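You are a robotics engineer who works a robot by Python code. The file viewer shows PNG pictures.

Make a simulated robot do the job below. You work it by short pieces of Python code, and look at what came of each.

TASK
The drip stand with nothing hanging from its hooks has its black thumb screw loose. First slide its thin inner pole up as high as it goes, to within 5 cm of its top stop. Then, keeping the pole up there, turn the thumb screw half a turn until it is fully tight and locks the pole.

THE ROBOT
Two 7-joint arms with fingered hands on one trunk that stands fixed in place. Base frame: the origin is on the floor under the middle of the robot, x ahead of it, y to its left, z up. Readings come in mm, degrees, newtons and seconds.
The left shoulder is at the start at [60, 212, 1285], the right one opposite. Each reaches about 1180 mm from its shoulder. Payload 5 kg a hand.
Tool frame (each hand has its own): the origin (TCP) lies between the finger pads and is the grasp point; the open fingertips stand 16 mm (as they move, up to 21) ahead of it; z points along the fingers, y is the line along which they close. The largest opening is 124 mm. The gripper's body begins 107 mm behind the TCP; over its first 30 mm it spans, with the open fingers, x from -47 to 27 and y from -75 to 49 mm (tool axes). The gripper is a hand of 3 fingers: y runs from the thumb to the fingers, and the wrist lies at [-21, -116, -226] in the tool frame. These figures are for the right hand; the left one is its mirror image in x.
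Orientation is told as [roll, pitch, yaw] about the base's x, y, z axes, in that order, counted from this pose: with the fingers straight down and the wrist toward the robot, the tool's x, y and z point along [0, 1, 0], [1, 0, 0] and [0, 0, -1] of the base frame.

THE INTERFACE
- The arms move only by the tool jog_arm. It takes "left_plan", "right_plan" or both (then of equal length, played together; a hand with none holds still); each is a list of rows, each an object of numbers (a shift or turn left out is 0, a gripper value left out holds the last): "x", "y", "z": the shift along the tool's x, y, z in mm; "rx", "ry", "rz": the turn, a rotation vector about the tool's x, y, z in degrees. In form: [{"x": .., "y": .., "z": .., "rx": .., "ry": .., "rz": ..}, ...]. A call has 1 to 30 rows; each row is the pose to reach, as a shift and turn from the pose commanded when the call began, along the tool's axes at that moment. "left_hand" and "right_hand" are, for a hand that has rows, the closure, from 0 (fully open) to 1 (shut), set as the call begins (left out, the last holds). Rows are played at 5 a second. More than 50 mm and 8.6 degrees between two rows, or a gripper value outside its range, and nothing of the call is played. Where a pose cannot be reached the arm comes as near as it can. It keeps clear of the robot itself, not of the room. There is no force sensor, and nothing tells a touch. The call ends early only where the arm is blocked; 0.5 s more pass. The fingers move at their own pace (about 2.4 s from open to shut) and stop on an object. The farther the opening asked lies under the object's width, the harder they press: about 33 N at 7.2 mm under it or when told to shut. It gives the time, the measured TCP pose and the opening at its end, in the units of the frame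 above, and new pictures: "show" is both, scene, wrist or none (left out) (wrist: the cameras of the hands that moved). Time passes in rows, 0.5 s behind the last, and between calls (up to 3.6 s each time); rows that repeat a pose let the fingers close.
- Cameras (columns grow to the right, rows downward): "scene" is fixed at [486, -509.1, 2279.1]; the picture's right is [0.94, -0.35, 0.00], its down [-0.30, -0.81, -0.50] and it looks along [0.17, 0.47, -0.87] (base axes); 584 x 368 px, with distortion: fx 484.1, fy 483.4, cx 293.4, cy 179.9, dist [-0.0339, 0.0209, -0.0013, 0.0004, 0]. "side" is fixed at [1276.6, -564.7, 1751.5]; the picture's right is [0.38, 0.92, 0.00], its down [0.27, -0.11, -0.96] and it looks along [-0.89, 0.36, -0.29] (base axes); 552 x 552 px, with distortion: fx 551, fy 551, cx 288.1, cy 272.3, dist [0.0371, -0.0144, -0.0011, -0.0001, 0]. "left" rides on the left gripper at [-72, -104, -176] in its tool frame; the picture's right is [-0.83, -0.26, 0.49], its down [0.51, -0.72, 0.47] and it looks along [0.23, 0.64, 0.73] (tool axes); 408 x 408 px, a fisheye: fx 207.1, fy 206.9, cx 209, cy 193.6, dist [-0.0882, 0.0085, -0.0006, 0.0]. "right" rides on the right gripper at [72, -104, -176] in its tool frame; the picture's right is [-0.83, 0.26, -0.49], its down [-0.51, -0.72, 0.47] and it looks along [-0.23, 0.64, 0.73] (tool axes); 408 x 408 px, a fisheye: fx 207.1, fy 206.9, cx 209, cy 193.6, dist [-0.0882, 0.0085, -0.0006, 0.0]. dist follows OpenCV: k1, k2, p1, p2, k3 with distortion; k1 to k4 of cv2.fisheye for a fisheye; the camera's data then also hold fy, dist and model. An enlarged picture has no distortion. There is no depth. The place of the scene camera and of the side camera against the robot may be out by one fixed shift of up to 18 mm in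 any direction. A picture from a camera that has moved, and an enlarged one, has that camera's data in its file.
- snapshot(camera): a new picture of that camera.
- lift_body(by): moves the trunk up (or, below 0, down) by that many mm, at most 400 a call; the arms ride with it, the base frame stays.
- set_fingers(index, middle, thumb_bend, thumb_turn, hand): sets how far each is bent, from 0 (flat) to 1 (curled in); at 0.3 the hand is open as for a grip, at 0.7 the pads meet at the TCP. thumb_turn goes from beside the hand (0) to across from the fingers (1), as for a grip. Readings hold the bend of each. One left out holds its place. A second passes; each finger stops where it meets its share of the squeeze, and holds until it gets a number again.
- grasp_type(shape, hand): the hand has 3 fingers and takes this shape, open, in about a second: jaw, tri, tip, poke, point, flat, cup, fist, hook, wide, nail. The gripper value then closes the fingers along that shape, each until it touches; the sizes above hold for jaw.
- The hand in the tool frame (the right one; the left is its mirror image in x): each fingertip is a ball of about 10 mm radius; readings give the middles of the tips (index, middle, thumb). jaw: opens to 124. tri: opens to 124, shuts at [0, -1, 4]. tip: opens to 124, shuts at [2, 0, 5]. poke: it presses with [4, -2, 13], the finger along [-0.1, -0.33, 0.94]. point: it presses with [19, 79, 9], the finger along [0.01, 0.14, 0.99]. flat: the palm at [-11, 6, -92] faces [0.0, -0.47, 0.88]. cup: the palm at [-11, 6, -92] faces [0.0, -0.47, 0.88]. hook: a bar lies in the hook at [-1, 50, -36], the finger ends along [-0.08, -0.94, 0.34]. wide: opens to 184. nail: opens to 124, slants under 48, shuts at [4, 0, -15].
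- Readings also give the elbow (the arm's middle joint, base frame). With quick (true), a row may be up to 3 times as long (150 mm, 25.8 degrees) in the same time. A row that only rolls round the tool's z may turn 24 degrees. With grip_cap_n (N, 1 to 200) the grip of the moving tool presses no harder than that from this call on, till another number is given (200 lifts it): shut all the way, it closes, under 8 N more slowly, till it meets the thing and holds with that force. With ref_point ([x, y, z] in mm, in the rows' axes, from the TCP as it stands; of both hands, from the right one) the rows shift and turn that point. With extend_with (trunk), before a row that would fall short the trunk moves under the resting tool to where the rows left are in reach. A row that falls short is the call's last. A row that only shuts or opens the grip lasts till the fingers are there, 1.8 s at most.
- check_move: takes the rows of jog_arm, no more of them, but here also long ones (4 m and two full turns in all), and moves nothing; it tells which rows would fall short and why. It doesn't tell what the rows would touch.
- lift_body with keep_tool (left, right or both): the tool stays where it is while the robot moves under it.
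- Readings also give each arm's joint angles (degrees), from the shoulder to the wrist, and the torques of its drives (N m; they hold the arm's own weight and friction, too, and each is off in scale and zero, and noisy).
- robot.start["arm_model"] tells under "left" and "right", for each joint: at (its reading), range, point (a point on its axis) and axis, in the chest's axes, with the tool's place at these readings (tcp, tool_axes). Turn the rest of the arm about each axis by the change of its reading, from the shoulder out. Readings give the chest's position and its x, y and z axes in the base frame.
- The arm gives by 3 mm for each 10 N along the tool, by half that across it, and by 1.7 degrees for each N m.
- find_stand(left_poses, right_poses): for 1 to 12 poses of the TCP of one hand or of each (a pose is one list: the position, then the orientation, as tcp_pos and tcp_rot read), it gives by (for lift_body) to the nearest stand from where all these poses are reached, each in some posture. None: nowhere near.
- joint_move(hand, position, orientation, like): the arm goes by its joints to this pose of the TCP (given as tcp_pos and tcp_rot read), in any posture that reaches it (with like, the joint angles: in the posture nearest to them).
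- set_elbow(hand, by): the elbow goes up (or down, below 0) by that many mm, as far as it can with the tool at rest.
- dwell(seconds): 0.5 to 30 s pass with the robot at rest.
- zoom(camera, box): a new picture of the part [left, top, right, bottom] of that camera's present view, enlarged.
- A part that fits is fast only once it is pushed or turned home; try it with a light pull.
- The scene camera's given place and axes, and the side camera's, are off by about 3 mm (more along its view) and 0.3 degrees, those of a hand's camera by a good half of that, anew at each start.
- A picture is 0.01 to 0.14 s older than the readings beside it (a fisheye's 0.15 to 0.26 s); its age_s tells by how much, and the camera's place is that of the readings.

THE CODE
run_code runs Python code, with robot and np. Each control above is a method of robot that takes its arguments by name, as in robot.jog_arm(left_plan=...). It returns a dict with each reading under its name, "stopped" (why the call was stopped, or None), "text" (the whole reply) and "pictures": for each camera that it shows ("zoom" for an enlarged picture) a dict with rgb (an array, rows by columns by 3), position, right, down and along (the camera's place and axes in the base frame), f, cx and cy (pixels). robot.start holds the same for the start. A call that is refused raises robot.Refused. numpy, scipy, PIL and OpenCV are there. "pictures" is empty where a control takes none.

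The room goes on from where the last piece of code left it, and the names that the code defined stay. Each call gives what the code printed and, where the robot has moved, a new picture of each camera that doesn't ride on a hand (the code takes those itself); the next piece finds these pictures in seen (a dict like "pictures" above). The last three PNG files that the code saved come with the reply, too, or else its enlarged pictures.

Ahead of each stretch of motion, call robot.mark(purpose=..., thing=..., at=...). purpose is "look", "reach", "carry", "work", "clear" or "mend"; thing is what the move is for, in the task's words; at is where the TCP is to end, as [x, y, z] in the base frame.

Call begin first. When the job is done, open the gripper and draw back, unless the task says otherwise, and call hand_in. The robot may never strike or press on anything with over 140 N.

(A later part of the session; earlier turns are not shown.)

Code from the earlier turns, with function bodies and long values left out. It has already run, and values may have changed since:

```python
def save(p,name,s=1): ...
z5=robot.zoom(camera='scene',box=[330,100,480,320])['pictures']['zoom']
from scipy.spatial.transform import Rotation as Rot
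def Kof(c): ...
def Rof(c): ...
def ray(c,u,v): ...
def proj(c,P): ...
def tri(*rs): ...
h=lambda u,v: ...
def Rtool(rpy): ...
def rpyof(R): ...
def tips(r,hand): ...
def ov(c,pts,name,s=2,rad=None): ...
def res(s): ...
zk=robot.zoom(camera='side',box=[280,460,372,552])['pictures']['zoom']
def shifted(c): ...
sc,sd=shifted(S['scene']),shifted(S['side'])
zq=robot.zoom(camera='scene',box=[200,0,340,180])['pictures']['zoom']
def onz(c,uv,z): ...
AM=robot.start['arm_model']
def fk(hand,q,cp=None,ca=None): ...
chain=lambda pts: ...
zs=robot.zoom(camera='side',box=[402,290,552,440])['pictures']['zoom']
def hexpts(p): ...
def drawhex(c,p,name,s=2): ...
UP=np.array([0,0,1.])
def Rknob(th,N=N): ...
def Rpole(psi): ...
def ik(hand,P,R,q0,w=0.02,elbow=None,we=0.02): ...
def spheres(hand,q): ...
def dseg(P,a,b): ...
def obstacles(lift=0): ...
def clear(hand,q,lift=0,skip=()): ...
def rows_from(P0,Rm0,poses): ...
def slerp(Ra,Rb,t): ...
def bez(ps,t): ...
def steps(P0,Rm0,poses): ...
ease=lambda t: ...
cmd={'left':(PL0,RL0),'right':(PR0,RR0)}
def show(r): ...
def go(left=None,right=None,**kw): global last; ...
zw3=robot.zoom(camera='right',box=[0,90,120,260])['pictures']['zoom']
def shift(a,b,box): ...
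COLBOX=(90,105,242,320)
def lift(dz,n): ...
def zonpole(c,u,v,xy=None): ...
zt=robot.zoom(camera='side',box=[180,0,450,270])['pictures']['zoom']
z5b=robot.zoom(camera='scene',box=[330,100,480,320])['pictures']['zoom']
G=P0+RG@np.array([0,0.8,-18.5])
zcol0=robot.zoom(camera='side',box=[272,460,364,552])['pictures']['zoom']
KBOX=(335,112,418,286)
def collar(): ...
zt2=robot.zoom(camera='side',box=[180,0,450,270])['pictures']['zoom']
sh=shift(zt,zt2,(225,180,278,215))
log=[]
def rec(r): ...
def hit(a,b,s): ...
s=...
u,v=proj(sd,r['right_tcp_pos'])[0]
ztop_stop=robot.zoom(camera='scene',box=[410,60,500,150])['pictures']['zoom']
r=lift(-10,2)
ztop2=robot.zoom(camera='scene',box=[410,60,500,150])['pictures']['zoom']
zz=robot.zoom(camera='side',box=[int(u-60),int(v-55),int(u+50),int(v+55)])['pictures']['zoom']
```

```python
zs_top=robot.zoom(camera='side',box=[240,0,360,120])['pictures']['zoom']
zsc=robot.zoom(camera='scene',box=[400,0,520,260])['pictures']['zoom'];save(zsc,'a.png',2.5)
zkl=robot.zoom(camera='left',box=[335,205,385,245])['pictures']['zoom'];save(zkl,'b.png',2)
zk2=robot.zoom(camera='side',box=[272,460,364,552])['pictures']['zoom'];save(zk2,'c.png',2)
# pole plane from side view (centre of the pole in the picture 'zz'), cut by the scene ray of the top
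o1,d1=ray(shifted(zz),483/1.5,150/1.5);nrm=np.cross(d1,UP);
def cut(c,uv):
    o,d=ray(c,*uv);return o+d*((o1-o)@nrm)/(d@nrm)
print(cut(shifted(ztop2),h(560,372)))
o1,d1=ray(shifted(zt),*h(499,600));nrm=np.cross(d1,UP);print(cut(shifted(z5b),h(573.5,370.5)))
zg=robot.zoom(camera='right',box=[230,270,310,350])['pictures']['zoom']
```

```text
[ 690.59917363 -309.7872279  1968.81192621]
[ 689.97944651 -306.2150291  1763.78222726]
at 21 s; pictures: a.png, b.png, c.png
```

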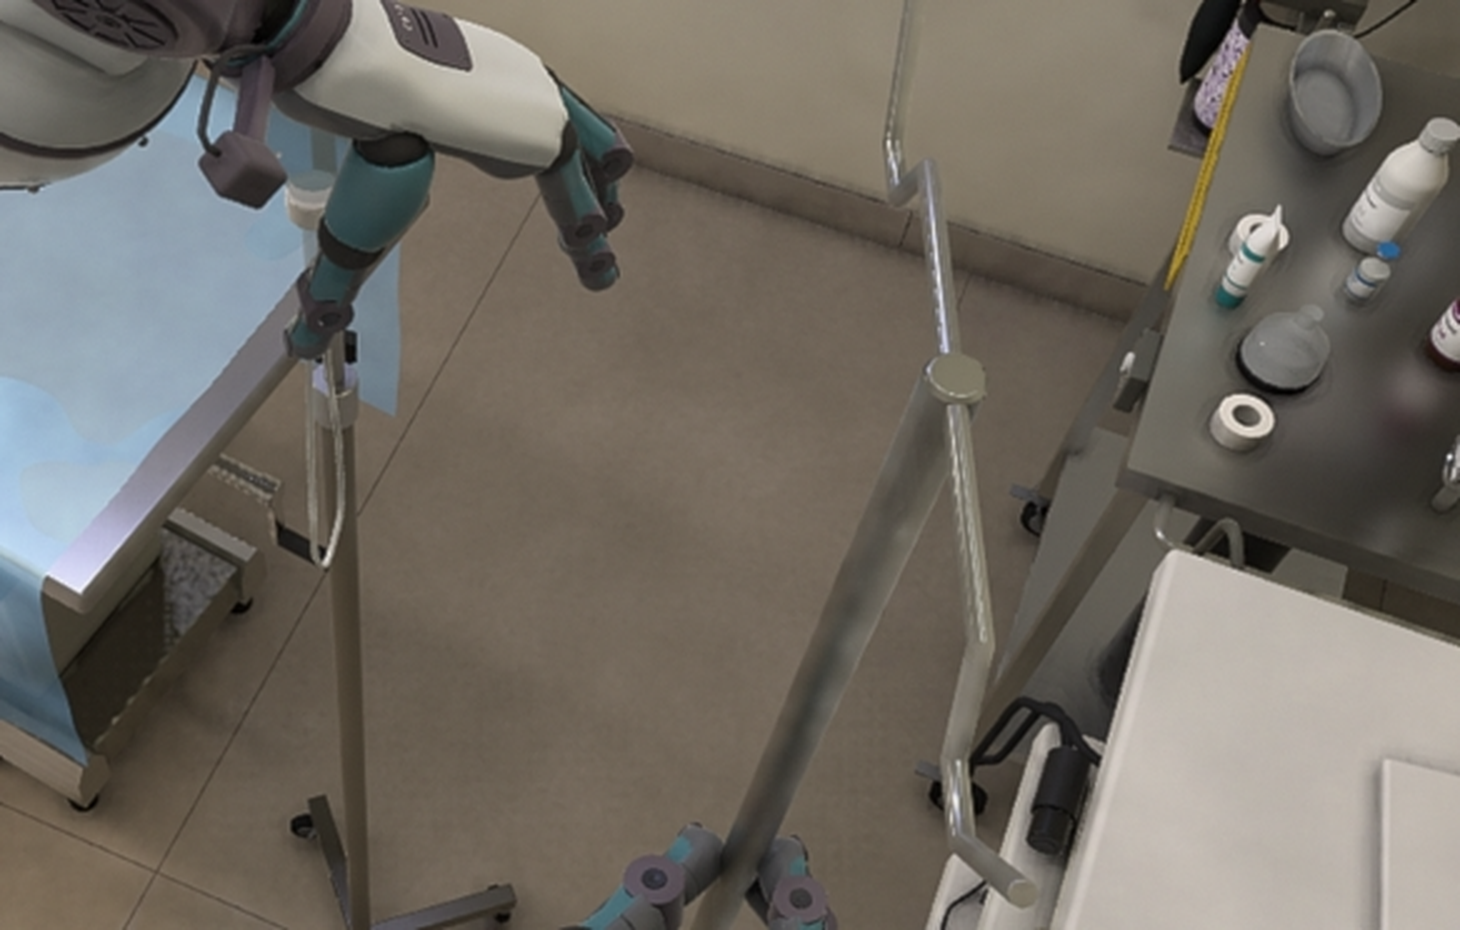

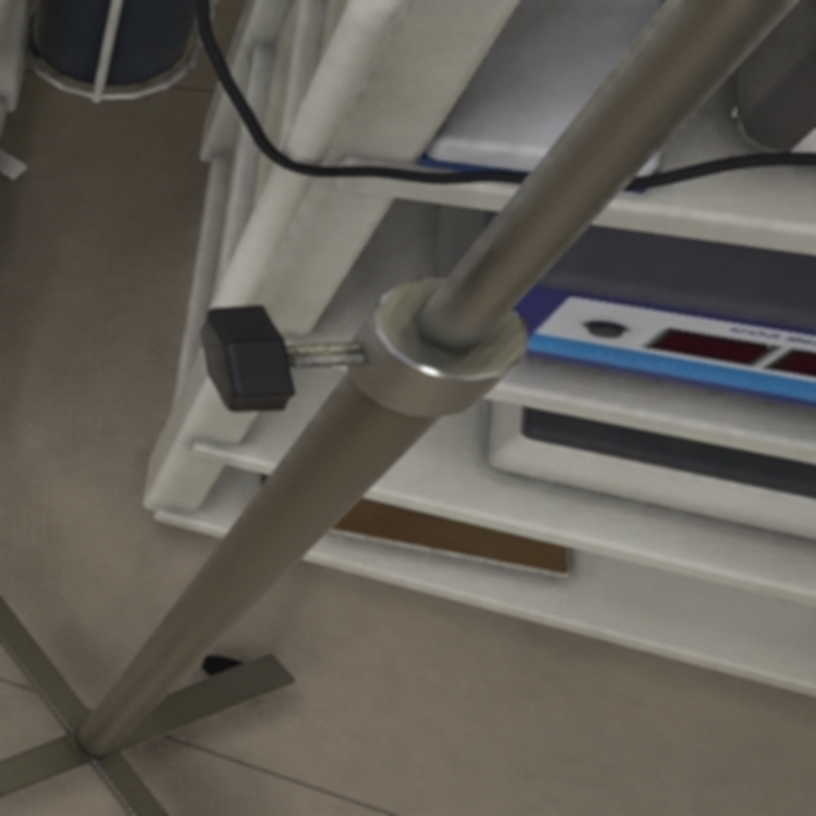

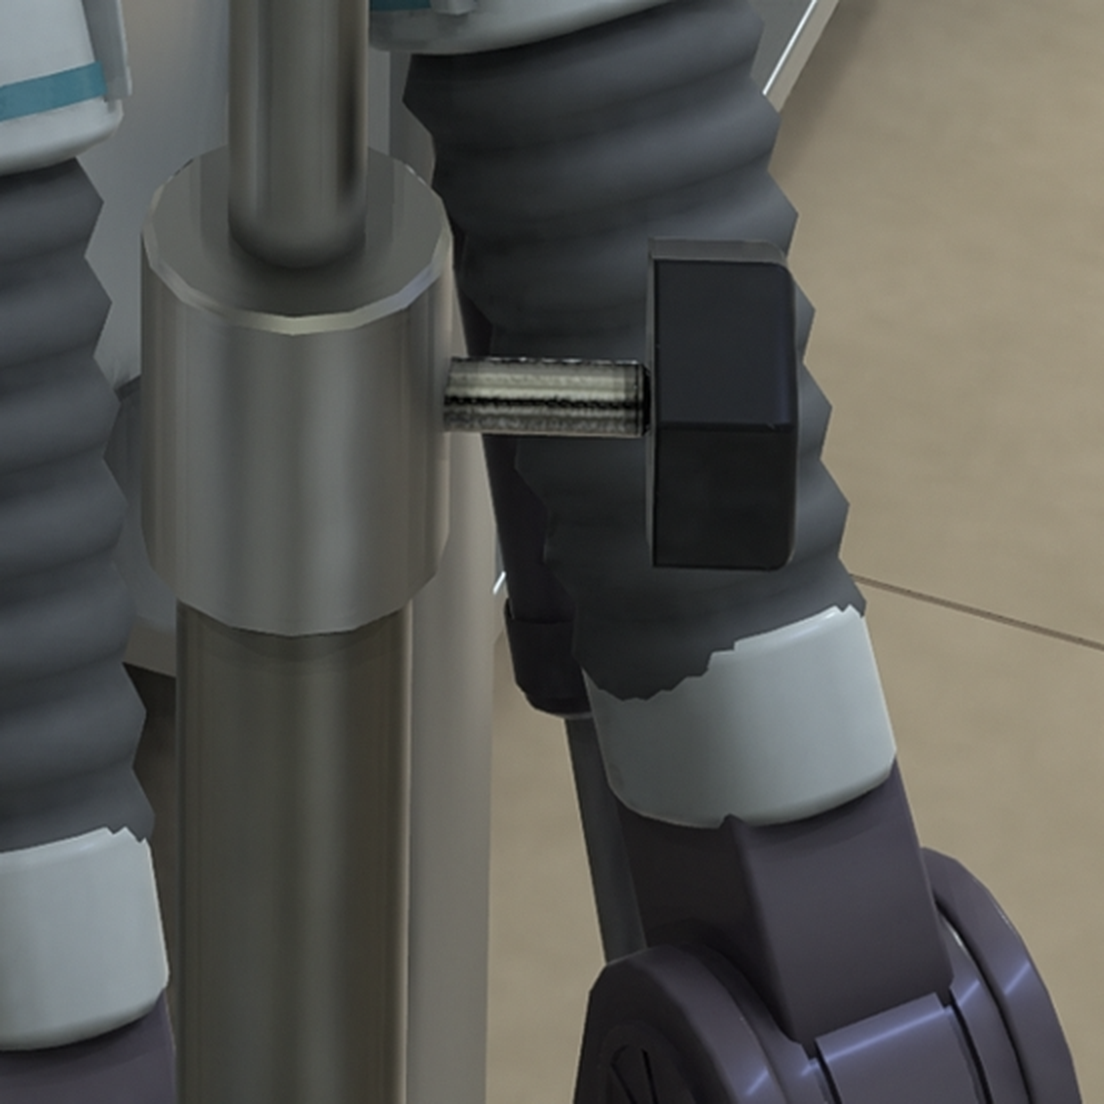

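```python
def onzf(c,uv,z):
    o,d=ray(c,*uv);return (o+d*(z-o[2])/d[2])
c0=onzf(shifted(zk),h(332,226),1283);c1=onzf(shifted(zk2),h(298,226),1283);print(c0,c1,c1-c0)
hh=lambda u,v:((u+.5)/2.5-.5,(v+.5)/2.5-.5)
pa=onzf(shifted(zsc),hh(925,166),1965);pb=onzf(shifted(zsc),hh(982,640),1965);print('bar az',np.degrees(np.arctan2(*(pa-pb)[[1,0]])))
pa=onzf(shifted(z5),h(570,180),1760);pb=onzf(shifted(z5),h(582,533),1760);print('bar az0',np.degrees(np.arctan2(*(pa-pb)[[1,0]])))
POLE=np.array([693.3,-297.2])+(c1-c0)[:2];print(POLE)
drawhex(zkl,[*POLE,1262.5,62.5,0,18.5,40,56],'a.png');drawhex(shifted(zk2),[*POLE,1262.5,62.5,0,18.5,40,56],'b.png')
zg=robot.zoom(camera='right',box=[280,290,340,350])['pictures']['zoom'];drawhex(zg,[*POLE,1262.5,62.5,0,18.5,40,56],'c.png')
```

```text
[ 690.8751247  -294.73528557 1283.        ] [ 685.26627899 -308.22307871 1283.        ] [ -5.60884571 -13.48779314   0.        ]
bar az 65.74536058321027
bar az0 64.8659815631337
[ 687.69115429 -310.68779314]
at 21 s; pictures: a.png, b.png, c.png
```

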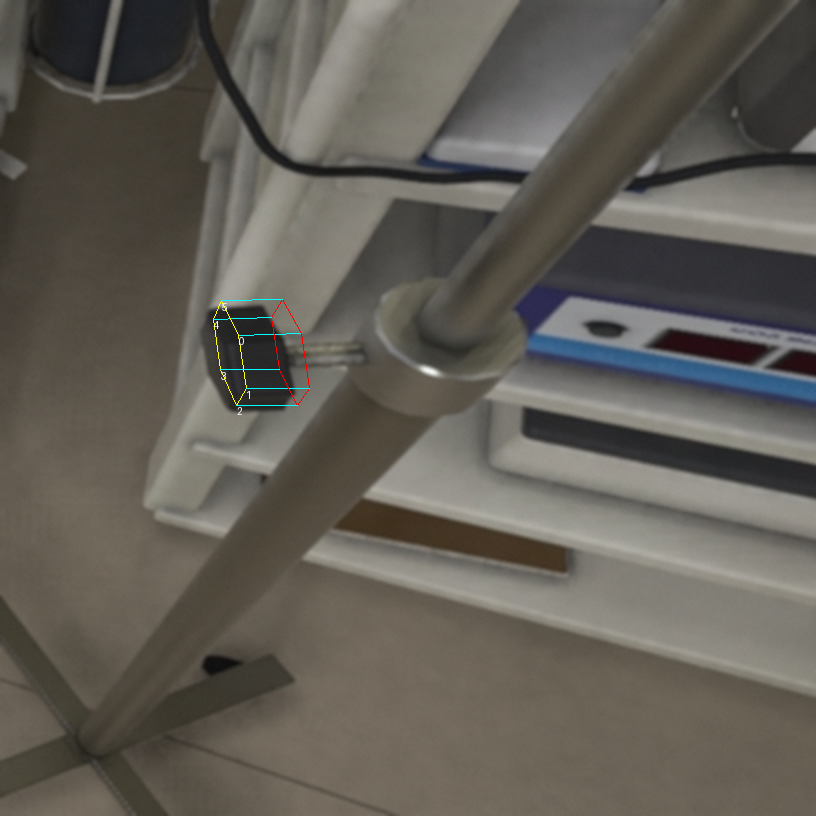

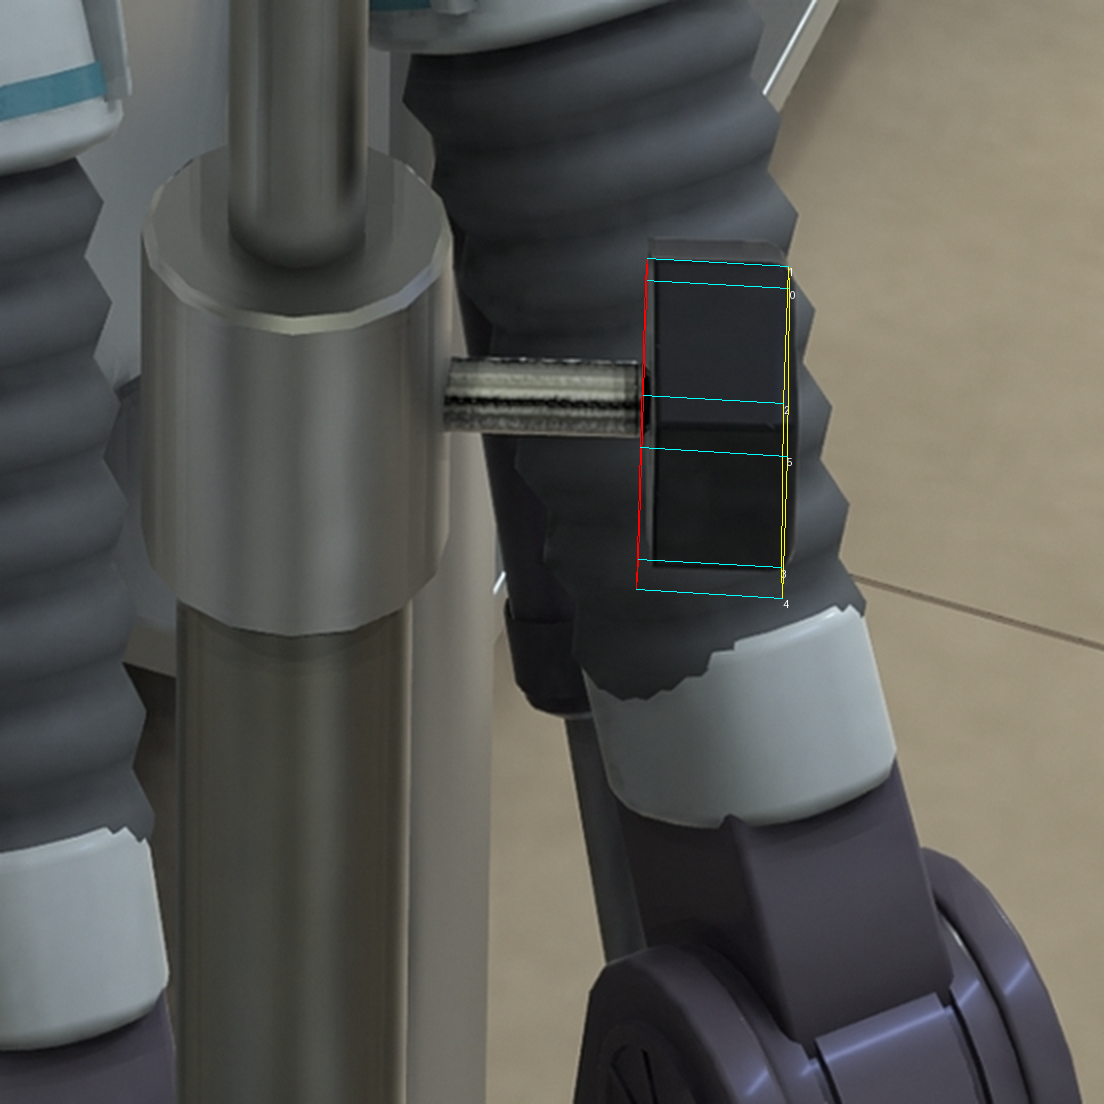

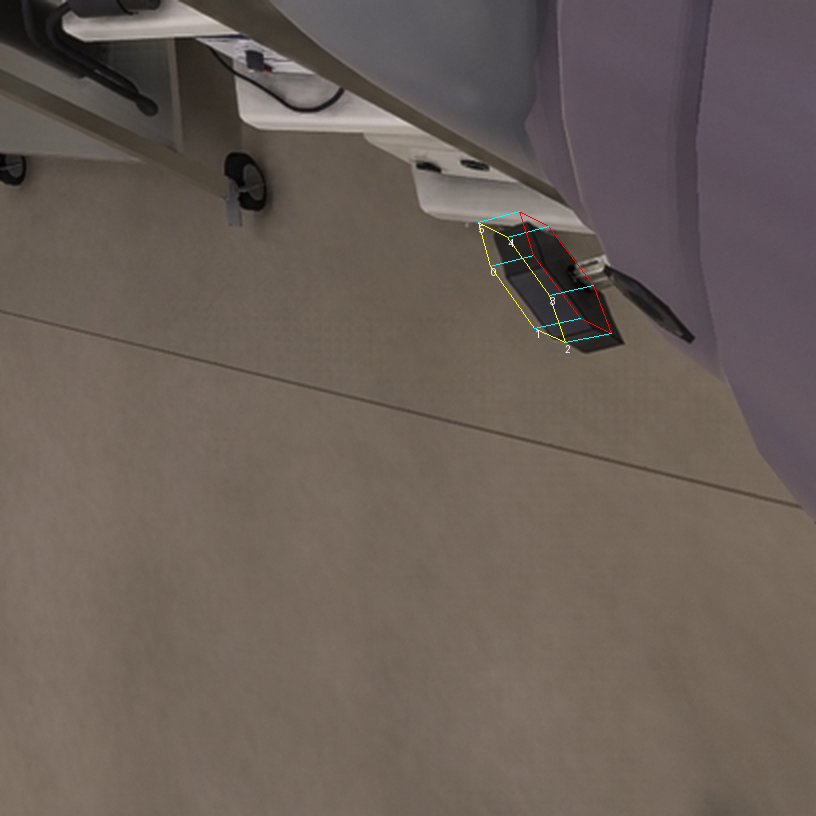

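```python
AZ=66.;N=np.array([np.cos(np.radians(AZ)),np.sin(np.radians(AZ)),0]);E=np.cross(-N,UP)
KN=np.r_[POLE,1263]+48*N
CP=np.array(last['chest position']);CA=np.array(last['chest axes']).T
TK=KN+3*N
for th0 in (0,30):
  for el in ([430,200,1050],[430,100,1030],[430,30,1050],[400,-30,1100]):
    q,e=ik('left',TK,Rknob(th0,N),np.array([76,-15,-11,86,60,-105,104.]),w=0.001,elbow=np.array(el),we=0.01)
    print('--',th0,el)
    for th in range(th0,th0+201,10):
        q,e=ik('left',TK,Rknob(th,N),q)
        if (th-th0)%40==0: print(th,q.round(),round(e,1),fk('left',q)[2][3].round(),clear('left',q,205,skip=('pole',))[:2])
```

```text
-- 0 [430, 200, 1050]
0 [  87.   -5.  -27.   76.   84. -105.  133.] 0.0 [ 501.  155. 1103.] [('tube2', (6, 'fore')), ('tube', (8, 'fore'))]
40 [ 78.  -1. -28.  91.  72. -85. 105.] 0.0 [ 470.  186. 1035.] [('tube2', (8, 'fore')), ('tube', (12, 'fore'))]
80 [ 68.  -1. -26.  96.  70. -62.  68.] 0.0 [422. 185. 970.] [('tube2', (41, 'fore')), ('tube', (48, 'fore'))]
120 [ 62.  -9. -19.  90.  90. -53.  11.] 0.0 [383. 128. 939.] [('tube2', (99, 'fore')), ('tube', (108, 'fore'))]
160 [ 65. -19.  -8.  74. 111. -71. -44.] 0.0 [389.  55. 972.] [('tube2', (142, 'fore')), ('tube', (153, 'fore'))]
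200 [ 77. -21.  -3.  53. 119. -97. -86.] 0.0 [ 442.   38. 1052.] [('tube2', (143, 'fore')), ('tube', (152, 'fore'))]
-- 0 [430, 100, 1030]
0 [  83.  -14.  -14.   76.   70. -115.  130.] 0.0 [ 479.   87. 1085.] [('tube', (42, 'fore')), ('tube2', (50, 'fore'))]
40 [ 74. -10. -17.  91.  62. -95. 101.] 0.0 [ 446.  115. 1015.] [('tube', (35, 'fore')), ('tube2', (42, 'fore'))]
80 [ 64. -10. -17.  96.  63. -72.  64.] 0.0 [397. 115. 957.] [('tube2', (62, 'fore')), ('tube', (63, 'fore'))]
120 [ 60. -15. -12.  90.  83. -61.  10.] 0.0 [365.  77. 939.] [('tube2', (107, 'fore')), ('tube', (113, 'fore'))]
160 [ 64. -23.  -2.  74. 105. -75. -43.] 0.0 [380.  27. 978.] [('tube2', (147, 'fore')), ('tube', (157, 'fore'))]
200 [ 77. -23.   1.  53. 116. -99. -85.] 0.0 [ 439.   26. 1054.] [('tube2', (146, 'fore')), ('tube', (155, 'fore'))]
-- 0 [430, 30, 1050]
0 [  83.  -14.  -14.   76.   70. -115.  130.] 0.0 [ 479.   87. 1085.] [('tube', (42, 'fore')), ('tube2', (50, 'fore'))]
40 [ 74. -10. -17.  91.  62. -95. 101.] 0.0 [ 446.  115. 1015.] [('tube', (35, 'fore')), ('tube2', (42, 'fore'))]
80 [ 64. -10. -17.  96.  63. -72.  64.] 0.0 [397. 115. 957.] [('tube2', (62, 'fore')), ('tube', (63, 'fore'))]
120 [ 60. -15. -12.  90.  83. -61.  10.] 0.0 [365.  77. 939.] [('tube2', (107, 'fore')), ('tube', (113, 'fore'))]
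160 [ 64. -23.  -2.  74. 105. -75. -43.] 0.0 [380.  27. 978.] [('tube2', (147, 'fore')), ('tube', (157, 'fore'))]
200 [ 77. -23.   1.  53. 116. -99. -85.] 0.0 [ 439.   26. 1054.] [('tube2', (146, 'fore')), ('tube', (155, 'fore'))]
-- 0 [400, -30, 1100]
0 [  83.  -14.  -14.   76.   70. -115.  130.] 0.0 [ 479.   87. 1085.] [('tube', (42, 'fore')), ('tube2', (50, 'fore'))]
40 [ 74. -10. -17.  91.  62. -95. 101.] 0.0 [ 446.  115. 1015.] [('tube', (35, 'fore')), ('tube2', (42, 'fore'))]
80 [ 64. -10. -17.  96.  63. -72.  64.] 0.0 [397. 115. 957.] [('tube2', (62, 'fore')), ('tube', (63, 'fore'))]
120 [ 60. -15. -12.  90.  83. -61.  10.] 0.0 [365.  77. 939.] [('tube2', (107, 'fore')), ('tube', (113, 'fore'))]
160 [ 64. -23.  -2.  74. 105. -75. -43.] 0.0 [380.  27. 978.] [('tube2', (147, 'fore')), ('tube', (157, 'fore'))]
200 [ 77. -23.   1.  53. 116. -99. -85.] 0.0 [ 439.   26. 1054.] [('tube2', (146, 'fore')), ('tube', (155, 'fore'))]
-- 30 [430, 200, 1050]
30 [ 80.  -1. -28.  88.  75. -90. 112.] 0.0 [ 480.  183. 1053.] [('tube', (2, 'fore')), ('tube2', (3, 'fore'))]
70 [ 70.  -1. -27.  96.  69. -67.  79.] 0.0 [435. 191. 985.] [('tube2', (30, 'fore')), ('tube', (33, 'fore'))]
110 [ 63.  -6. -22.  92.  84. -52.  27.] 0.0 [391. 151. 942.] [('tube2', (84, 'fore')), ('tube', (91, 'fore'))]
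150 [ 63. -17. -11.  78. 107. -65. -32.] 0.0 [382.  69. 958.] [('tube2', (134, 'fore')), ('tube', (146, 'fore'))]
190 [ 73. -21.  -3.  58. 118. -90. -76.] 0.0 [ 428.   39. 1028.] [('tube2', (147, 'fore')), ('tube', (158, 'fore'))]
230 [  88.  -20.   -3.   38.  118. -115. -116.] 0.0 [ 481.   42. 1127.] [('tube2', (115, 'fore')), ('tube', (121, 'fore'))]
-- 30 [430, 100, 1030]
30 [  76.  -13.  -15.   88.   61. -103.  107.] 0.0 [ 450.   93. 1031.] [('tube', (43, 'fore')), ('tube2', (46, 'fore'))]
70 [ 66. -12. -15.  96.  60. -79.  73.] 0.0 [404. 101. 967.] [('tube2', (57, 'fore')), ('tube', (59, 'fore'))]
110 [ 60. -15. -12.  92.  75. -63.  24.] 0.0 [365.  77. 939.] [('tube2', (95, 'fore')), ('tube', (100, 'fore'))]
150 [ 62. -22.  -3.  78.  99. -71. -31.] 0.0 [368.  27. 966.] [('tube2', (142, 'fore')), ('tube', (152, 'fore'))]
190 [ 73. -23.   0.  58. 115. -92. -75.] 0.0 [ 423.   25. 1032.] [('tube2', (151, 'fore')), ('tube', (161, 'fore'))]
230 [  88.  -21.   -3.   38.  118. -115. -116.] 0.0 [ 481.   41. 1127.] [('tube2', (116, 'fore')), ('tube', (122, 'fore'))]
-- 30 [430, 30, 1050]
30 [  74.  -22.   -5.   88.   50. -111.  101.] 0.0 [ 427.   28. 1035.] [('tube', (62, 'fore')), ('tube2', (75, 'fore'))]
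70 [ 64. -21.  -7.  96.  52. -87.  67.] 0.0 [381.  37. 973.] [('tube', (68, 'fore')), ('tube2', (75, 'fore'))]
110 [ 59. -23.  -4.  92.  69. -71.  22.] 0.0 [347.  23. 949.] [('tube', (100, 'fore')), ('tube2', (102, 'fore'))]
150 [ 62. -23.  -2.  78.  98. -72. -31.] 0.0 [367.  23. 967.] [('tube2', (142, 'fore')), ('tube', (153, 'fore'))]
190 [ 73. -23.   0.  58. 115. -92. -75.] 0.0 [ 423.   25. 1032.] [('tube2', (151, 'fore')), ('tube', (161, 'fore'))]
230 [  88.  -21.   -3.   38.  118. -115. -116.] 0.0 [ 481.   41. 1127.] [('tube2', (116, 'fore')), ('tube', (122, 'fore'))]
-- 30 [400, -30, 1100]
30 [  74.  -23.   -4.   88.   49. -111.  101.] 0.0 [ 425.   22. 1036.] [('tube', (64, 'fore')), ('tube2', (77, 'fore'))]
70 [ 64. -22.  -6.  96.  51. -88.  67.] 0.0 [379.  31. 974.] [('tube', (69, 'fore')), ('tube2', (77, 'fore'))]
110 [ 59. -23.  -4.  92.  69. -71.  22.] 0.0 [347.  22. 949.] [('tube', (100, 'fore')), ('tube2', (102, 'fore'))]
150 [ 62. -23.  -2.  78.  98. -72. -31.] 0.0 [367.  23. 967.] [('tube2', (142, 'fore')), ('tube', (153, 'fore'))]
190 [ 73. -23.   0.  58. 115. -92. -75.] 0.0 [ 423.   25. 1032.] [('tube2', (151, 'fore')), ('tube', (161, 'fore'))]
230 [  88.  -21.   -3.   38.  118. -115. -116.] 0.0 [ 481.   41. 1127.] [('tube2', (116, 'fore')), ('tube', (122, 'fore'))]
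at 21 s; pictures: none, as the robot has not moved
```

```python
qs=np.array(last['left_joint angles']);qs[5]=-115
TH0=30;RK=Rknob(TH0,N)
qg,_=ik('left',TK,RK,np.array([76,-15,-11,86,60,-105,104.]),w=0.001,elbow=np.array([435,60,1035]),we=0.01)
print(qg.round(),fk('left',qg)[2][3].round())
def rightclear(q,qr):
    A=spheres('left',q);B=spheres('right',qr)
    return round(min(np.linalg.norm(a[0]-b[0])-a[1]-b[1] for a in A for b in B))
qr=np.array(last['right_joint angles'])
# staging: beside the knob, towards the robot, along the tool's x
for off in ([55,0,-25],[70,0,-20],[0,0,-45]):
    ST=TK+RK@np.array(off)
    qst,e=ik('left',ST,RK,qg)
    print('staging',off,ST.round(),qst.round(),round(e,1),clear('left',qst,205))
ST=TK+RK@np.array([60,0,-30]);qst,e=ik('left',ST,RK,qg)
print('joint-linear')
for t in np.linspace(0,1,13):
    q=qs+(qst-qs)*t;P,R,p=fk('left',q);print(P.round(),p[3].round(),clear('left',q,205),rightclear(q,qr))
print('cartesian')
PL,RL=cmd['left'];n=20;q=qs.copy()
for i in range(1,n+1):
    t=ease(i/n);P=bez([PL,[600,-80,1560],[560,-160,1330],ST],t);R=slerp(RL,RK,t)
    q,e=ik('left',P,R,q);print(P.round(),q.round(),round(e,1),fk('left',q)[2][3].round(),clear('left',q,205)[:2],rightclear(q,qr))
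```

```text
[  74.  -18.   -9.   88.   55. -107.  104.] [ 438.   59. 1031.]
staging [55, 0, -25] [ 675. -222. 1236.] [  69.  -16.   -9.   96.   57. -111.  106.] 0.0 [('tube', (30, 'fore')), ('tube2', (35, 'fore')), ('pole', (41, 'fing'))]
staging [70, 0, -20] [ 661. -221. 1228.] [  67.  -16.   -9.   99.   57. -111.  106.] 0.0 [('tube', (36, 'fore')), ('pole', (40, 'fing')), ('tube2', (41, 'fore'))]
staging [0, 0, -45] [ 727. -223. 1263.] [  76.  -15.   -7.   87.   57. -109.  103.] 0.0 [('tube', (18, 'fore')), ('tube2', (25, 'fore')), ('pole', (65, 'fing'))]
joint-linear
[ 697.    5. 1665.] [ 442.  292. 1564.] [('bottle', (22, 'fore')), ('hook2', (33, 'fore')), ('tube', (132, 'fore'))] 211
[ 709.  -40. 1613.] [ 473.  274. 1522.] [('bottle', (2, 'fore')), ('hook2', (48, 'fore')), ('tube', (79, 'fore'))] 159
[ 714.  -80. 1563.] [ 499.  255. 1476.] [('bottle', (-8, 'fore')), ('tube', (37, 'fore')), ('hook2', (83, 'fore'))] 115
[ 714. -117. 1516.] [ 518.  237. 1427.] [('bottle', (-15, 'fore')), ('tube', (17, 'fore')), ('pole2', (121, 'fore'))] 83
[ 710. -149. 1474.] [ 532.  219. 1376.] [('bottle', (0, 'fore')), ('tube', (9, 'fore')), ('tube2', (106, 'elbow'))] 66
[ 703. -176. 1436.] [ 539.  201. 1323.] [('tube', (4, 'fore')), ('bottle', (26, 'fore')), ('tube2', (75, 'elbow'))] 68
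[ 695. -198. 1402.] [ 540.  183. 1270.] [('tube', (2, 'fore')), ('tube2', (55, 'elbow')), ('bottle', (59, 'fore'))] 86
[ 687. -214. 1372.] [ 534.  165. 1217.] [('tube', (5, 'fore')), ('tube2', (43, 'fore')), ('pole', (74, 'fing'))] 114
[ 680. -225. 1345.] [ 521.  148. 1165.] [('tube', (10, 'fore')), ('tube2', (25, 'fore')), ('pole', (58, 'fing'))] 151
[ 675. -231. 1318.] [ 502.  131. 1115.] [('tube', (13, 'fore')), ('tube2', (29, 'fore')), ('pole', (47, 'fing'))] 194
[ 673. -231. 1292.] [ 478.  113. 1069.] [('tube', (19, 'fore')), ('tube2', (35, 'fore')), ('pole', (41, 'fing'))] 243
[ 672. -226. 1264.] [ 448.   96. 1025.] [('tube', (24, 'fore')), ('tube2', (34, 'fore')), ('pole', (41, 'fing'))] 271
[ 673. -216. 1233.] [413.  80. 986.] [('tube', (27, 'fore')), ('tube2', (31, 'fore')), ('pole', (47, 'fing'))] 297
cartesian
[ 685.   -2. 1659.] [ 147.   14.  -61.   65.   77. -115.   50.] 0.0 [ 440.  298. 1565.] [('bottle', (26, 'fore')), ('hook2', (37, 'fore'))] 210
[ 676.  -11. 1646.] [ 147.   15.  -61.   67.   80. -115.   54.] 0.0 [ 443.  304. 1560.] [('bottle', (26, 'fore')), ('hook2', (41, 'fore'))] 204
[ 665.  -21. 1630.] [ 145.   16.  -61.   70.   83. -115.   60.] 0.0 [ 448.  310. 1550.] [('bottle', (25, 'fore')), ('hook2', (46, 'fore'))] 196
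[ 655.  -33. 1611.] [ 143.   16.  -59.   73.   86. -115.   66.] 0.0 [ 456.  316. 1536.] [('bottle', (21, 'fore')), ('hook2', (53, 'fore'))] 187
[ 644.  -46. 1589.] [ 140.   17.  -58.   76.   89. -115.   72.] 0.0 [ 466.  322. 1517.] [('bottle', (17, 'fore')), ('hook2', (61, 'fore'))] 176
[ 633.  -59. 1565.] [ 137.   18.  -57.   80.   91. -113.   79.] 0.0 [ 476.  329. 1495.] [('bottle', (11, 'fore')), ('hook2', (73, 'fore'))] 165
[ 624.  -73. 1537.] [ 134.   19.  -55.   84.   94. -111.   86.] 0.0 [ 486.  336. 1469.] [('bottle', (5, 'fore')), ('tube', (59, 'fore'))] 155
[ 616.  -88. 1508.] [ 130.   19.  -55.   88.   96. -109.   92.] 0.0 [ 495.  343. 1441.] [('bottle', (-1, 'fore')), ('tube', (41, 'fore'))] 146
[ 610. -102. 1478.] [ 126.   20.  -54.   92.   97. -105.   98.] 0.0 [ 503.  351. 1409.] [('bottle', (-6, 'fore')), ('tube', (29, 'fore'))] 142
[ 606. -116. 1446.] [ 122.   21.  -53.   95.   98. -101.  103.] 0.0 [ 509.  357. 1376.] [('bottle', (-8, 'fore')), ('tube', (20, 'fore'))] 144
[ 604. -130. 1415.] [117.  22. -53.  98.  98. -97. 107.] 0.0 [ 513.  363. 1341.] [('bottle', (-1, 'fore')), ('tube', (12, 'fore'))] 154
[ 605. -144. 1385.] [113.  22. -53. 100.  97. -93. 111.] 0.0 [ 514.  367. 1306.] [('tube', (4, 'fore')), ('bottle', (18, 'fore'))] 171
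[ 609. -156. 1357.] [108.  23. -52. 102.  97. -89. 113.] 0.0 [ 513.  370. 1272.] [('tube', (-6, 'fore')), ('bottle', (45, 'fore'))] 193
[ 614. -168. 1330.] [104.  23. -52. 103.  96. -85. 115.] 0.0 [ 511.  372. 1239.] [('tube', (-17, 'fore')), ('tube2', (48, 'fore'))] 219
[ 622. -179. 1306.] [100.  23. -52. 103.  95. -81. 116.] 0.0 [ 507.  371. 1209.] [('tube', (-27, 'fore')), ('tube2', (28, 'fore'))] 246
[ 632. -189. 1286.] [ 97.  23. -52. 102.  95. -77. 117.] 0.0 [ 502.  369. 1182.] [('tube', (-37, 'fore')), ('tube2', (5, 'fore'))] 264
[ 642. -197. 1268.] [ 94.  22. -52. 101.  95. -74. 117.] 0.0 [ 497.  366. 1159.] [('tube', (-46, 'fore')), ('tube2', (-15, 'fore'))] 272
[ 653. -205. 1253.] [ 92.  22. -52. 100.  95. -72. 117.] 0.0 [ 493.  361. 1140.] [('tube', (-54, 'fore')), ('tube2', (-29, 'fore'))] 281
[ 664. -211. 1242.] [ 90.  21. -51.  98.  95. -70. 116.] 0.0 [ 489.  356. 1124.] [('tube', (-60, 'fore')), ('tube2', (-38, 'fore'))] 290
[ 673. -216. 1233.] [ 88.  20. -51.  97.  95. -68. 116.] 0.0 [ 486.  351. 1112.] [('tube', (-62, 'fore')), ('tube2', (-46, 'fore'))] 297
at 21 s; pictures: none, as the robot has not moved
```

```python
print('loop bottom',tri(ray(shifted(zq),*h(600,657)),ray(shifted(zs),*h(1010,990)),ray(zw3,*h(326,749))))
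# current right-hand view of the other stand
zo2=robot.zoom(camera='right',box=[60,300,230,405])['pictures']['zoom']
pts=[[680,164,1586],[680,164,1700],[680,164,1800],[660,130,1270],[663,142,1243],[730,284,1283],[730,284,1860],[672,150,1860]]
ov(zo2,pts,'a.png',2);ov(shifted(zq),pts,'b.png',2);ov(zw3,pts,'c.png',2)
for uv in [(1095,20),(1040,260),(980,480),(932,720),(940,880)]:
    o,d=ray(shifted(zs),*h(*uv))
    # cut with the vertical plane through the left strand seen by the scene camera
    o2,d2=ray(shifted(zq),*h(586,520));o3,d3=ray(shifted(zq),*h(623,520))
    out=[]
    for oo,dd in((o2,d2),(o3,d3)):
        nr=np.cross(dd,UP);out.append((o+d*((oo-o)@nr)/(d@nr)).round())
    print(out)
```

```text
loop bottom (array([ 665. ,  140.1, 1245.9]), [7.0, 5.2, 2.4])
[array([ 658.,  139., 1480.]), array([ 674.,  120., 1487.])]
[array([ 656.,  134., 1425.]), array([ 672.,  116., 1434.])]
[array([ 655.,  128., 1373.]), array([ 670.,  110., 1383.])]
[array([ 654.,  124., 1313.]), array([ 669.,  107., 1325.])]
[array([ 656.,  131., 1272.]), array([ 671.,  113., 1285.])]
at 21 s; pictures: a.png, b.png, c.png
```

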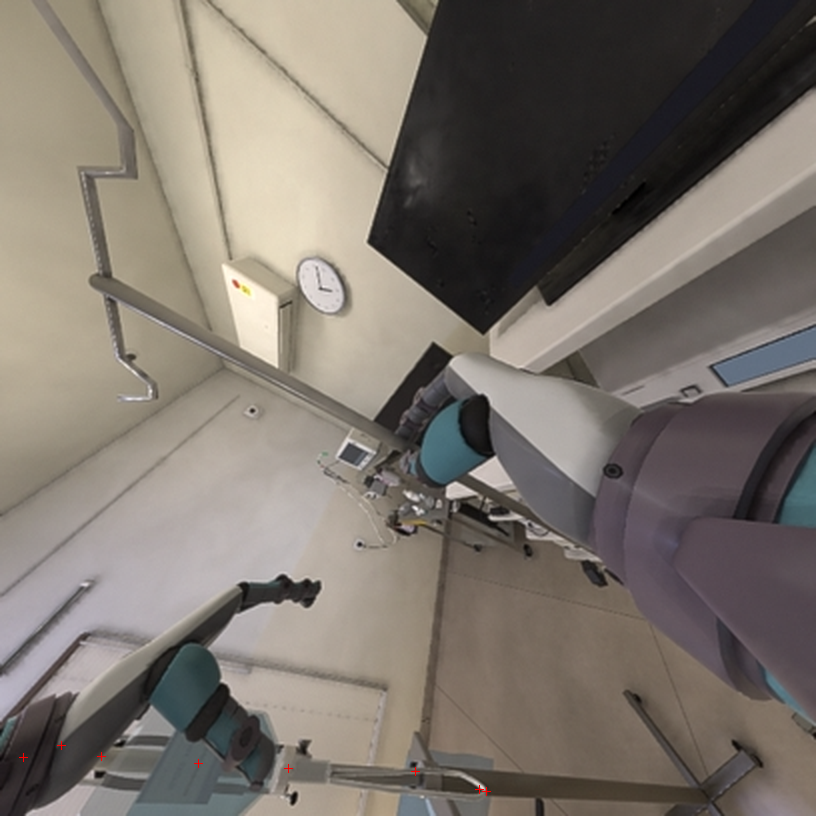

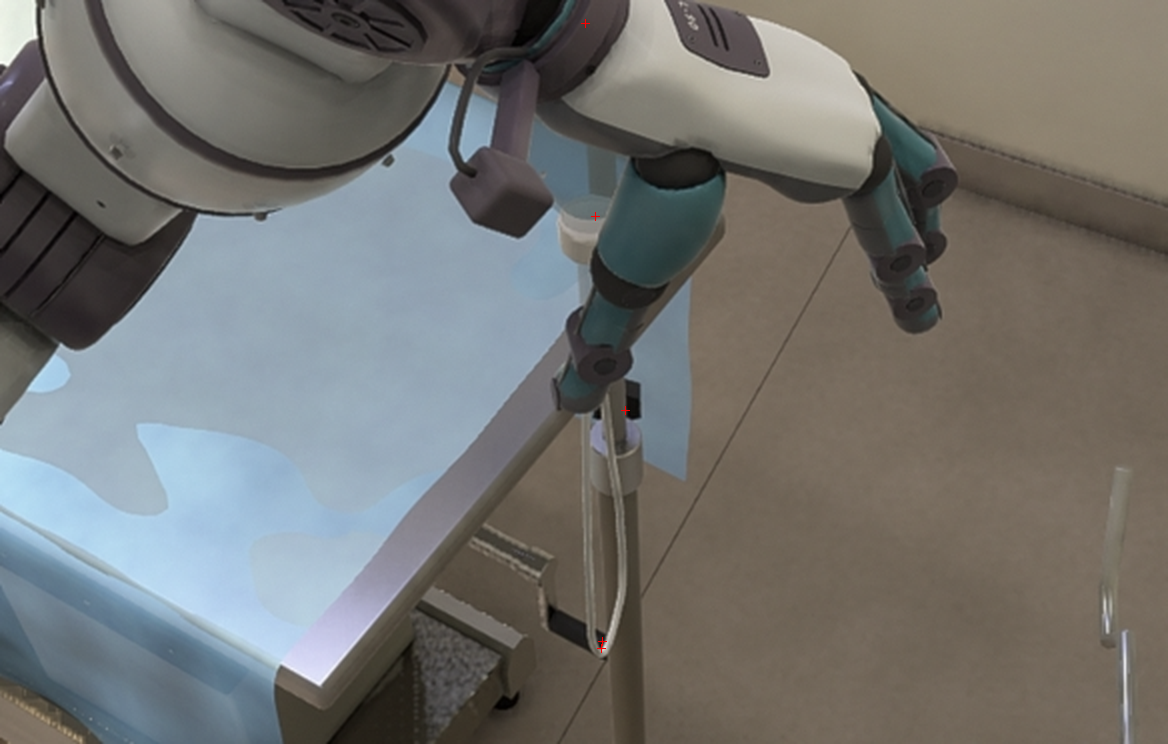

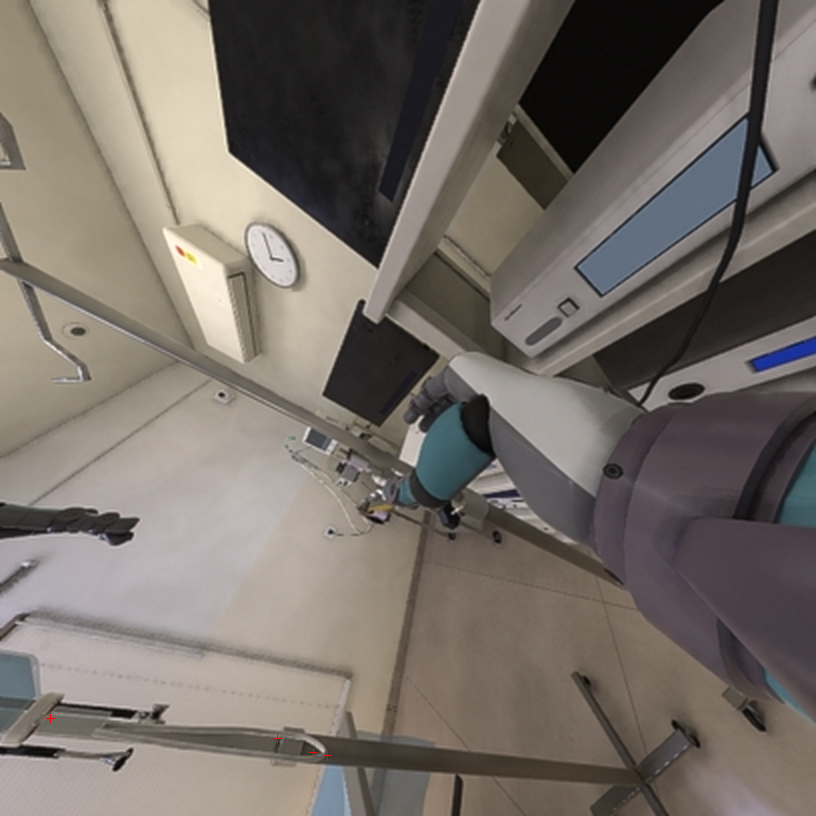

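```python
def rod(a,t):
    K=np.array([[0,-a[2],a[1]],[a[2],0,-a[0]],[-a[1],a[0],0]]);return np.eye(3)+np.sin(t)*K+(1-np.cos(t))*K@K
MM={hd:dict(p=np.array(AM[hd]['point']),a=np.array(AM[hd]['axis'])/np.linalg.norm(AM[hd]['axis'],axis=1)[:,None],at=np.array(AM[hd]['at']),tcp=np.array(AM[hd]['tcp']),T=Rot.from_matrix(np.array(AM[hd]['tool_axes']).T).as_matrix(),rg=np.array(AM[hd]['range'])) for hd in AM}
def fkj(hand,q):
    m=MM[hand];R=CA.copy();t=CP.copy();pts=np.zeros((7,3));ax=np.zeros((7,3));dq=np.radians(q-m['at'])
    for i in range(7):
        p=m['p'][i];pts[i]=R@p+t;ax[i]=R@m['a'][i];Ri=rod(m['a'][i],dq[i]);t=R@(p-Ri@p)+t;R=R@Ri
    return R@m['tcp']+t,R@m['T'],pts,ax
def fk(hand,q): return fkj(hand,np.array(q,float))[:3]
def ikf(hand,P,R,q,it=3):
    q=np.array(q,float);lo,hi=MM[hand]['rg'].T
    for k in range(it):
        p,r,pts,ax=fkj(hand,q);D=R@r.T
        e=np.r_[P-p,200*.5*np.array([D[2,1]-D[1,2],D[0,2]-D[2,0],D[1,0]-D[0,1]])]
        J=np.vstack([np.cross(ax,p-pts).T,200*ax.T]);free=np.ones(7,bool)
        for _ in range(3):
            Jf=J*free;d=np.degrees(Jf.T@np.linalg.solve(Jf@Jf.T+1*np.eye(6),e))
            bad=((q+d>hi)&(q>=hi-1e-6))|((q+d<lo)&(q<=lo+1e-6))
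            if not (bad&free).any(): break
            free&=~bad
        q=np.clip(q+d,lo,hi)
    return q,np.linalg.norm(e)
def obstacles(lift=205):
    return {'bottle':([680,164,1640],[680,164,1800],44),'neck':([680,164,1560],[680,164,1640],20),'tubeA':([655,122,1313],[657,133,1425],5),'tubeB':([657,133,1425],[678,160,1580],5),'tubeC':([655,122,1313],[657,130,1262],5),'tube2':([663,140,1243],[700,210,1300],6),
     'pole2':([730,284,0],[730,284,1900],15),'hook2':([672,150,1860],[790,420,1860],30),
     'pole':([*POLE,0],[*POLE,1775+lift],12),'hook':([632,-430,1760+lift],[743,-192,1760+lift],25)}
OB=obstacles();OA=np.array([v[0] for v in OB.values()],float);OBb=np.array([v[1] for v in OB.values()],float);OR=np.array([v[2] for v in OB.values()],float);ON=list(OB)
SR=spheres('right',qr);SRc=np.array([s[0] for s in SR]);SRr=np.array([s[1] for s in SR])
def clr(q):
    S_=spheres('left',q);C=np.array([s[0] for s in S_]);r=np.array([s[1] for s in S_])
    d=OBb-OA;t=np.clip(((C[:,None]-OA)*d).sum(-1)/(d*d).sum(-1),0,1)
    D=np.linalg.norm(C[:,None]-OA-t[...,None]*d,axis=-1)-r[:,None]-OR
    DR=(np.linalg.norm(C[:,None]-SRc,axis=-1)-r[:,None]-SRr).min()
    return np.r_[D.min(0),DR]
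ST=TK+RK@np.array([55,0,-12])
def evalmid(qm,verbose=False,nn=8):
    cs=[];prev=None;L_=0
    for t in np.linspace(0,1,9)[1:]:
        q=qs+(qm-qs)*t;c=clr(q);cs.append(c.min())
        if verbose: P,R,p=fk('left',q);print('J',P.round(),q.round(),p[3].round(),round(c.min()),(ON+['right'])[c.argmin()],round(c[-1]))
    Pm,Rm,_=fk('left',qm);q=qm.copy();err=0
    for t in np.linspace(0,1,nn+1)[1:]:
        P=Pm+(ST-Pm)*t;q,e=ikf('left',P,slerp(Rm,RK,t),q);err=max(err,e);c=clr(q);cs.append(c.min())
        if verbose: print('C',P.round(),q.round(),fk('left',q)[2][3].round(),round(c.min()),(ON+['right'])[c.argmin()],round(c[-1]),round(e,1))
    cs=np.array(cs);cs[0]+=15;cs[1]+=5
    Lp=np.linalg.norm(Pm-PL)+np.linalg.norm(ST-Pm)+3*np.degrees(Rot.from_matrix(RL.T@Rm).magnitude()+Rot.from_matrix(Rm.T@RK).magnitude())
    return 8*np.log(np.exp(-cs/8).sum())+0.03*Lp+2*max(err-1,0)+2*max(0,-112-q[5])
from scipy.optimize import minimize
import time;t0=time.time()
q0,_=ik('left',np.array([540,-220,1330.]),slerp(RL,RK,0.8),qg,w=0.001,elbow=np.array([380,80,1050]),we=0.01)
lo,hi=MM['left']['rg'].T
bn=list(zip(lo+4,hi-4))
s=minimize(evalmid,np.clip(q0,lo+4,hi-4),method='L-BFGS-B',bounds=bn,options=dict(maxiter=30,eps=0.2));print(s.fun,time.time()-t0)
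qm=s.x;evalmid(qm,True)
```

```text
7.8551010622854776 6.644919395446777
J [ 694.  -68. 1609.] [ 139.   10.  -54.   72.   68. -114.   54.] [ 478.  265. 1515.] 25 bottle 133
J [ 677. -130. 1563.] [ 132.    6.  -48.   80.   63. -114.   62.] [ 507.  237. 1460.] 33 bottle 88
J [ 651. -179. 1530.] [ 124.    3.  -43.   88.   58. -114.   70.] [ 526.  210. 1401.] 56 tubeB 78
J [ 621. -213. 1510.] [ 116.   -1.  -37.   97.   53. -113.   79.] [ 536.  183. 1340.] 54 tubeB 78
J [ 590. -229. 1502.] [ 108.   -4.  -32.  105.   47. -112.   87.] [ 537.  156. 1278.] 45 tubeC 99
J [ 565. -226. 1503.] [ 101.   -8.  -26.  113.   42. -112.   95.] [ 529.  129. 1217.] 59 tubeC 131
J [ 549. -203. 1508.] [  93.  -12.  -20.  121.   37. -112.  103.] [ 511.  103. 1158.] 95 tubeA 146
J [ 540. -161. 1509.] [  85.  -15.  -15.  130.   32. -111.  111.] [ 484.   78. 1103.] 119 tubeA 182
C [ 556. -170. 1475.] [  82.  -16.  -14.  128.   35. -111.  111.] [ 470.   73. 1077.] 116 tubeC 185 0.0
C [ 573. -179. 1441.] [  78.  -16.  -13.  125.   38. -111.  111.] [ 456.   68. 1054.] 105 tubeA 190 0.0
C [ 589. -188. 1406.] [  75.  -17.  -12.  122.   41. -111.  110.] [ 443.   64. 1035.] 90 pole 199 0.0
C [ 605. -198. 1372.] [  73.  -17.  -11.  118.   44. -111.  109.] [ 431.   61. 1019.] 75 tubeA 213 0.0
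C [ 621. -207. 1338.] [  71.  -18.  -10.  114.   47. -111.  108.] [ 421.   58. 1007.] 58 tubeA 225 0.0
C [ 637. -216. 1304.] [  69.  -18.   -9.  109.   49. -111.  107.] [413.  56. 998.] 45 tubeA 241 0.0
C [ 654. -225. 1270.] [  68.  -19.   -8.  103.   51. -112.  106.] [408.  55. 993.] 38 tubeA 260 0.0
C [ 670. -234. 1236.] [  68.  -19.   -8.   97.   54. -112.  104.] [406.  54. 991.] 29 pole 281 0.0
at 21 s; pictures: none, as the robot has not moved
```

```python
ip=ON.index('pole')
def evalmid2(qm):
    v=evalmid(qm)
    cs=np.array([clr(qs+(qm-qs)*t) for t in np.linspace(0.2,0.9,8)])
    return v+0.5*max(0,85-cs[:,ip].min())+0.5*max(0,85-cs[:,-1].min())
s=minimize(evalmid2,qm,method='L-BFGS-B',bounds=bn,options=dict(maxiter=40,eps=0.2));print(s.fun)
qm2=s.x
for qq in (qm,qm2):
    print(qq.round(1))
    for t in np.linspace(0,1,17):
        q=qs+(qq-qs)*t;c=clr(q);print(fk('left',q)[0].round(),'bottle',round(c[0]),'tube',round(c[1:6].min()),'hook2',round(c[7]),'pole',round(c[ip]),'hook',round(c[ip+1]),'right',round(c[-1]))
evalmid(qm2,True)
```

```text
10.378528060884491
[  85.3  -15.2  -14.9  129.6   32.1 -111.   111.3]
[ 697.    5. 1665.] bottle 20 tube 84 hook2 33 pole 222 hook 179 right 211
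[ 697.  -33. 1636.] bottle 20 tube 63 hook2 54 pole 193 hook 182 right 169
[ 694.  -68. 1609.] bottle 25 tube 51 hook2 81 pole 171 hook 183 right 133
[ 687. -100. 1585.] bottle 26 tube 50 hook2 110 pole 156 hook 192 right 106
[ 677. -130. 1563.] bottle 33 tube 53 hook2 139 pole 149 hook 207 right 88
[ 665. -157. 1545.] bottle 46 tube 58 hook2 166 pole 126 hook 227 right 81
[ 651. -179. 1530.] bottle 64 tube 56 hook2 192 pole 100 hook 249 right 78
[ 636. -198. 1518.] bottle 84 tube 54 hook2 216 pole 78 hook 273 right 75
[ 621. -213. 1510.] bottle 102 tube 54 hook2 238 pole 62 hook 296 right 78
[ 605. -224. 1504.] bottle 119 tube 49 hook2 257 pole 53 hook 311 right 87
[ 590. -229. 1502.] bottle 135 tube 45 hook2 267 pole 51 hook 326 right 99
[ 577. -230. 1502.] bottle 152 tube 47 hook2 276 pole 56 hook 341 right 114
[ 565. -226. 1503.] bottle 163 tube 59 hook2 285 pole 66 hook 357 right 131
[ 556. -217. 1505.] bottle 175 tube 77 hook2 294 pole 80 hook 374 right 136
[ 549. -203. 1508.] bottle 188 tube 95 hook2 305 pole 97 hook 393 right 146
[ 543. -184. 1509.] bottle 199 tube 109 hook2 309 pole 116 hook 414 right 162
[ 540. -161. 1509.] bottle 204 tube 119 hook2 304 pole 139 hook 440 right 182
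[  85.8  -10.5  -13.7  129.2   30.1 -111.   111.2]
[ 697.    5. 1665.] bottle 20 tube 84 hook2 33 pole 222 hook 179 right 211
[ 698.  -29. 1638.] bottle 19 tube 63 hook2 51 pole 196 hook 182 right 173
[ 697.  -60. 1613.] bottle 22 tube 50 hook2 76 pole 176 hook 185 right 140
[ 692.  -89. 1590.] bottle 22 tube 46 hook2 102 pole 163 hook 194 right 115
[ 685. -115. 1570.] bottle 26 tube 47 hook2 128 pole 156 hook 208 right 98
[ 675. -138. 1552.] bottle 37 tube 51 hook2 153 pole 149 hook 227 right 89
[ 665. -158. 1538.] bottle 52 tube 51 hook2 177 pole 127 hook 247 right 89
[ 653. -174. 1527.] bottle 68 tube 48 hook2 199 pole 109 hook 269 right 95
[ 641. -186. 1519.] bottle 82 tube 45 hook2 219 pole 96 hook 287 right 97
[ 629. -194. 1513.] bottle 98 tube 45 hook2 232 pole 87 hook 302 right 105
[ 618. -197. 1510.] bottle 114 tube 49 hook2 242 pole 85 hook 316 right 116
[ 608. -196. 1509.] bottle 128 tube 50 hook2 252 pole 88 hook 332 right 131
[ 599. -190. 1508.] bottle 139 tube 55 hook2 262 pole 96 hook 348 right 150
[ 591. -180. 1509.] bottle 152 tube 67 hook2 273 pole 109 hook 366 right 169
[ 586. -165. 1509.] bottle 167 tube 76 hook2 287 pole 127 hook 386 right 183
[ 582. -145. 1508.] bottle 172 tube 89 hook2 282 pole 148 hook 411 right 198
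[ 579. -121. 1505.] bottle 166 tube 99 hook2 282 pole 173 hook 441 right 213
J [ 697.  -60. 1613.] [ 139.   10.  -54.   72.   68. -114.   54.] [ 478.  269. 1515.] 22 bottle 140
J [ 685. -115. 1570.] [ 132.    7.  -48.   80.   62. -114.   62.] [ 506.  247. 1461.] 26 bottle 98
J [ 665. -158. 1538.] [ 124.    4.  -42.   88.   57. -114.   70.] [ 526.  224. 1403.] 51 tubeB 89
J [ 641. -186. 1519.] [ 116.    1.  -37.   96.   52. -113.   79.] [ 537.  202. 1342.] 45 tubeB 97
J [ 618. -197. 1510.] [ 109.   -2.  -31.  105.   46. -112.   87.] [ 540.  180. 1280.] 49 tubeA 116
J [ 599. -190. 1508.] [ 101.   -5.  -25.  113.   41. -112.   95.] [ 533.  159. 1219.] 55 tube2 150
J [ 586. -165. 1509.] [  93.   -8.  -19.  121.   35. -112.  103.] [ 518.  137. 1159.] 76 tubeC 183
J [ 579. -121. 1505.] [  86.  -11.  -14.  129.   30. -111.  111.] [ 494.  116. 1102.] 99 tubeA 213
C [ 590. -135. 1471.] [  82.  -12.  -13.  127.   33. -111.  111.] [ 480.  106. 1077.] 96 tubeC 220 0.0
C [ 601. -149. 1437.] [  79.  -13.  -12.  124.   37. -111.  111.] [ 466.   96. 1056.] 87 tubeA 221 0.0
C [ 613. -163. 1404.] [  76.  -14.  -11.  121.   40. -111.  110.] [ 452.   88. 1037.] 78 tubeC 226 0.0
C [ 624. -177. 1370.] [  74.  -15.  -11.  118.   43. -111.  110.] [ 439.   80. 1021.] 61 tubeA 234 0.0
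C [ 636. -191. 1336.] [  72.  -16.  -10.  113.   46. -111.  109.] [ 428.   73. 1008.] 46 tubeA 242 0.0
C [ 647. -205. 1303.] [  70.  -17.   -9.  108.   49. -111.  108.] [418.  67. 999.] 36 tubeA 252 0.0
C [ 658. -220. 1269.] [  69.  -18.   -9.  103.   52. -111.  106.] [411.  61. 993.] 33 tubeA 265 0.0
C [ 670. -234. 1236.] [  68.  -18.   -8.   97.   54. -112.  105.] [406.  56. 990.] 29 pole 281 0.0
at 21 s; pictures: none, as the robot has not moved
```

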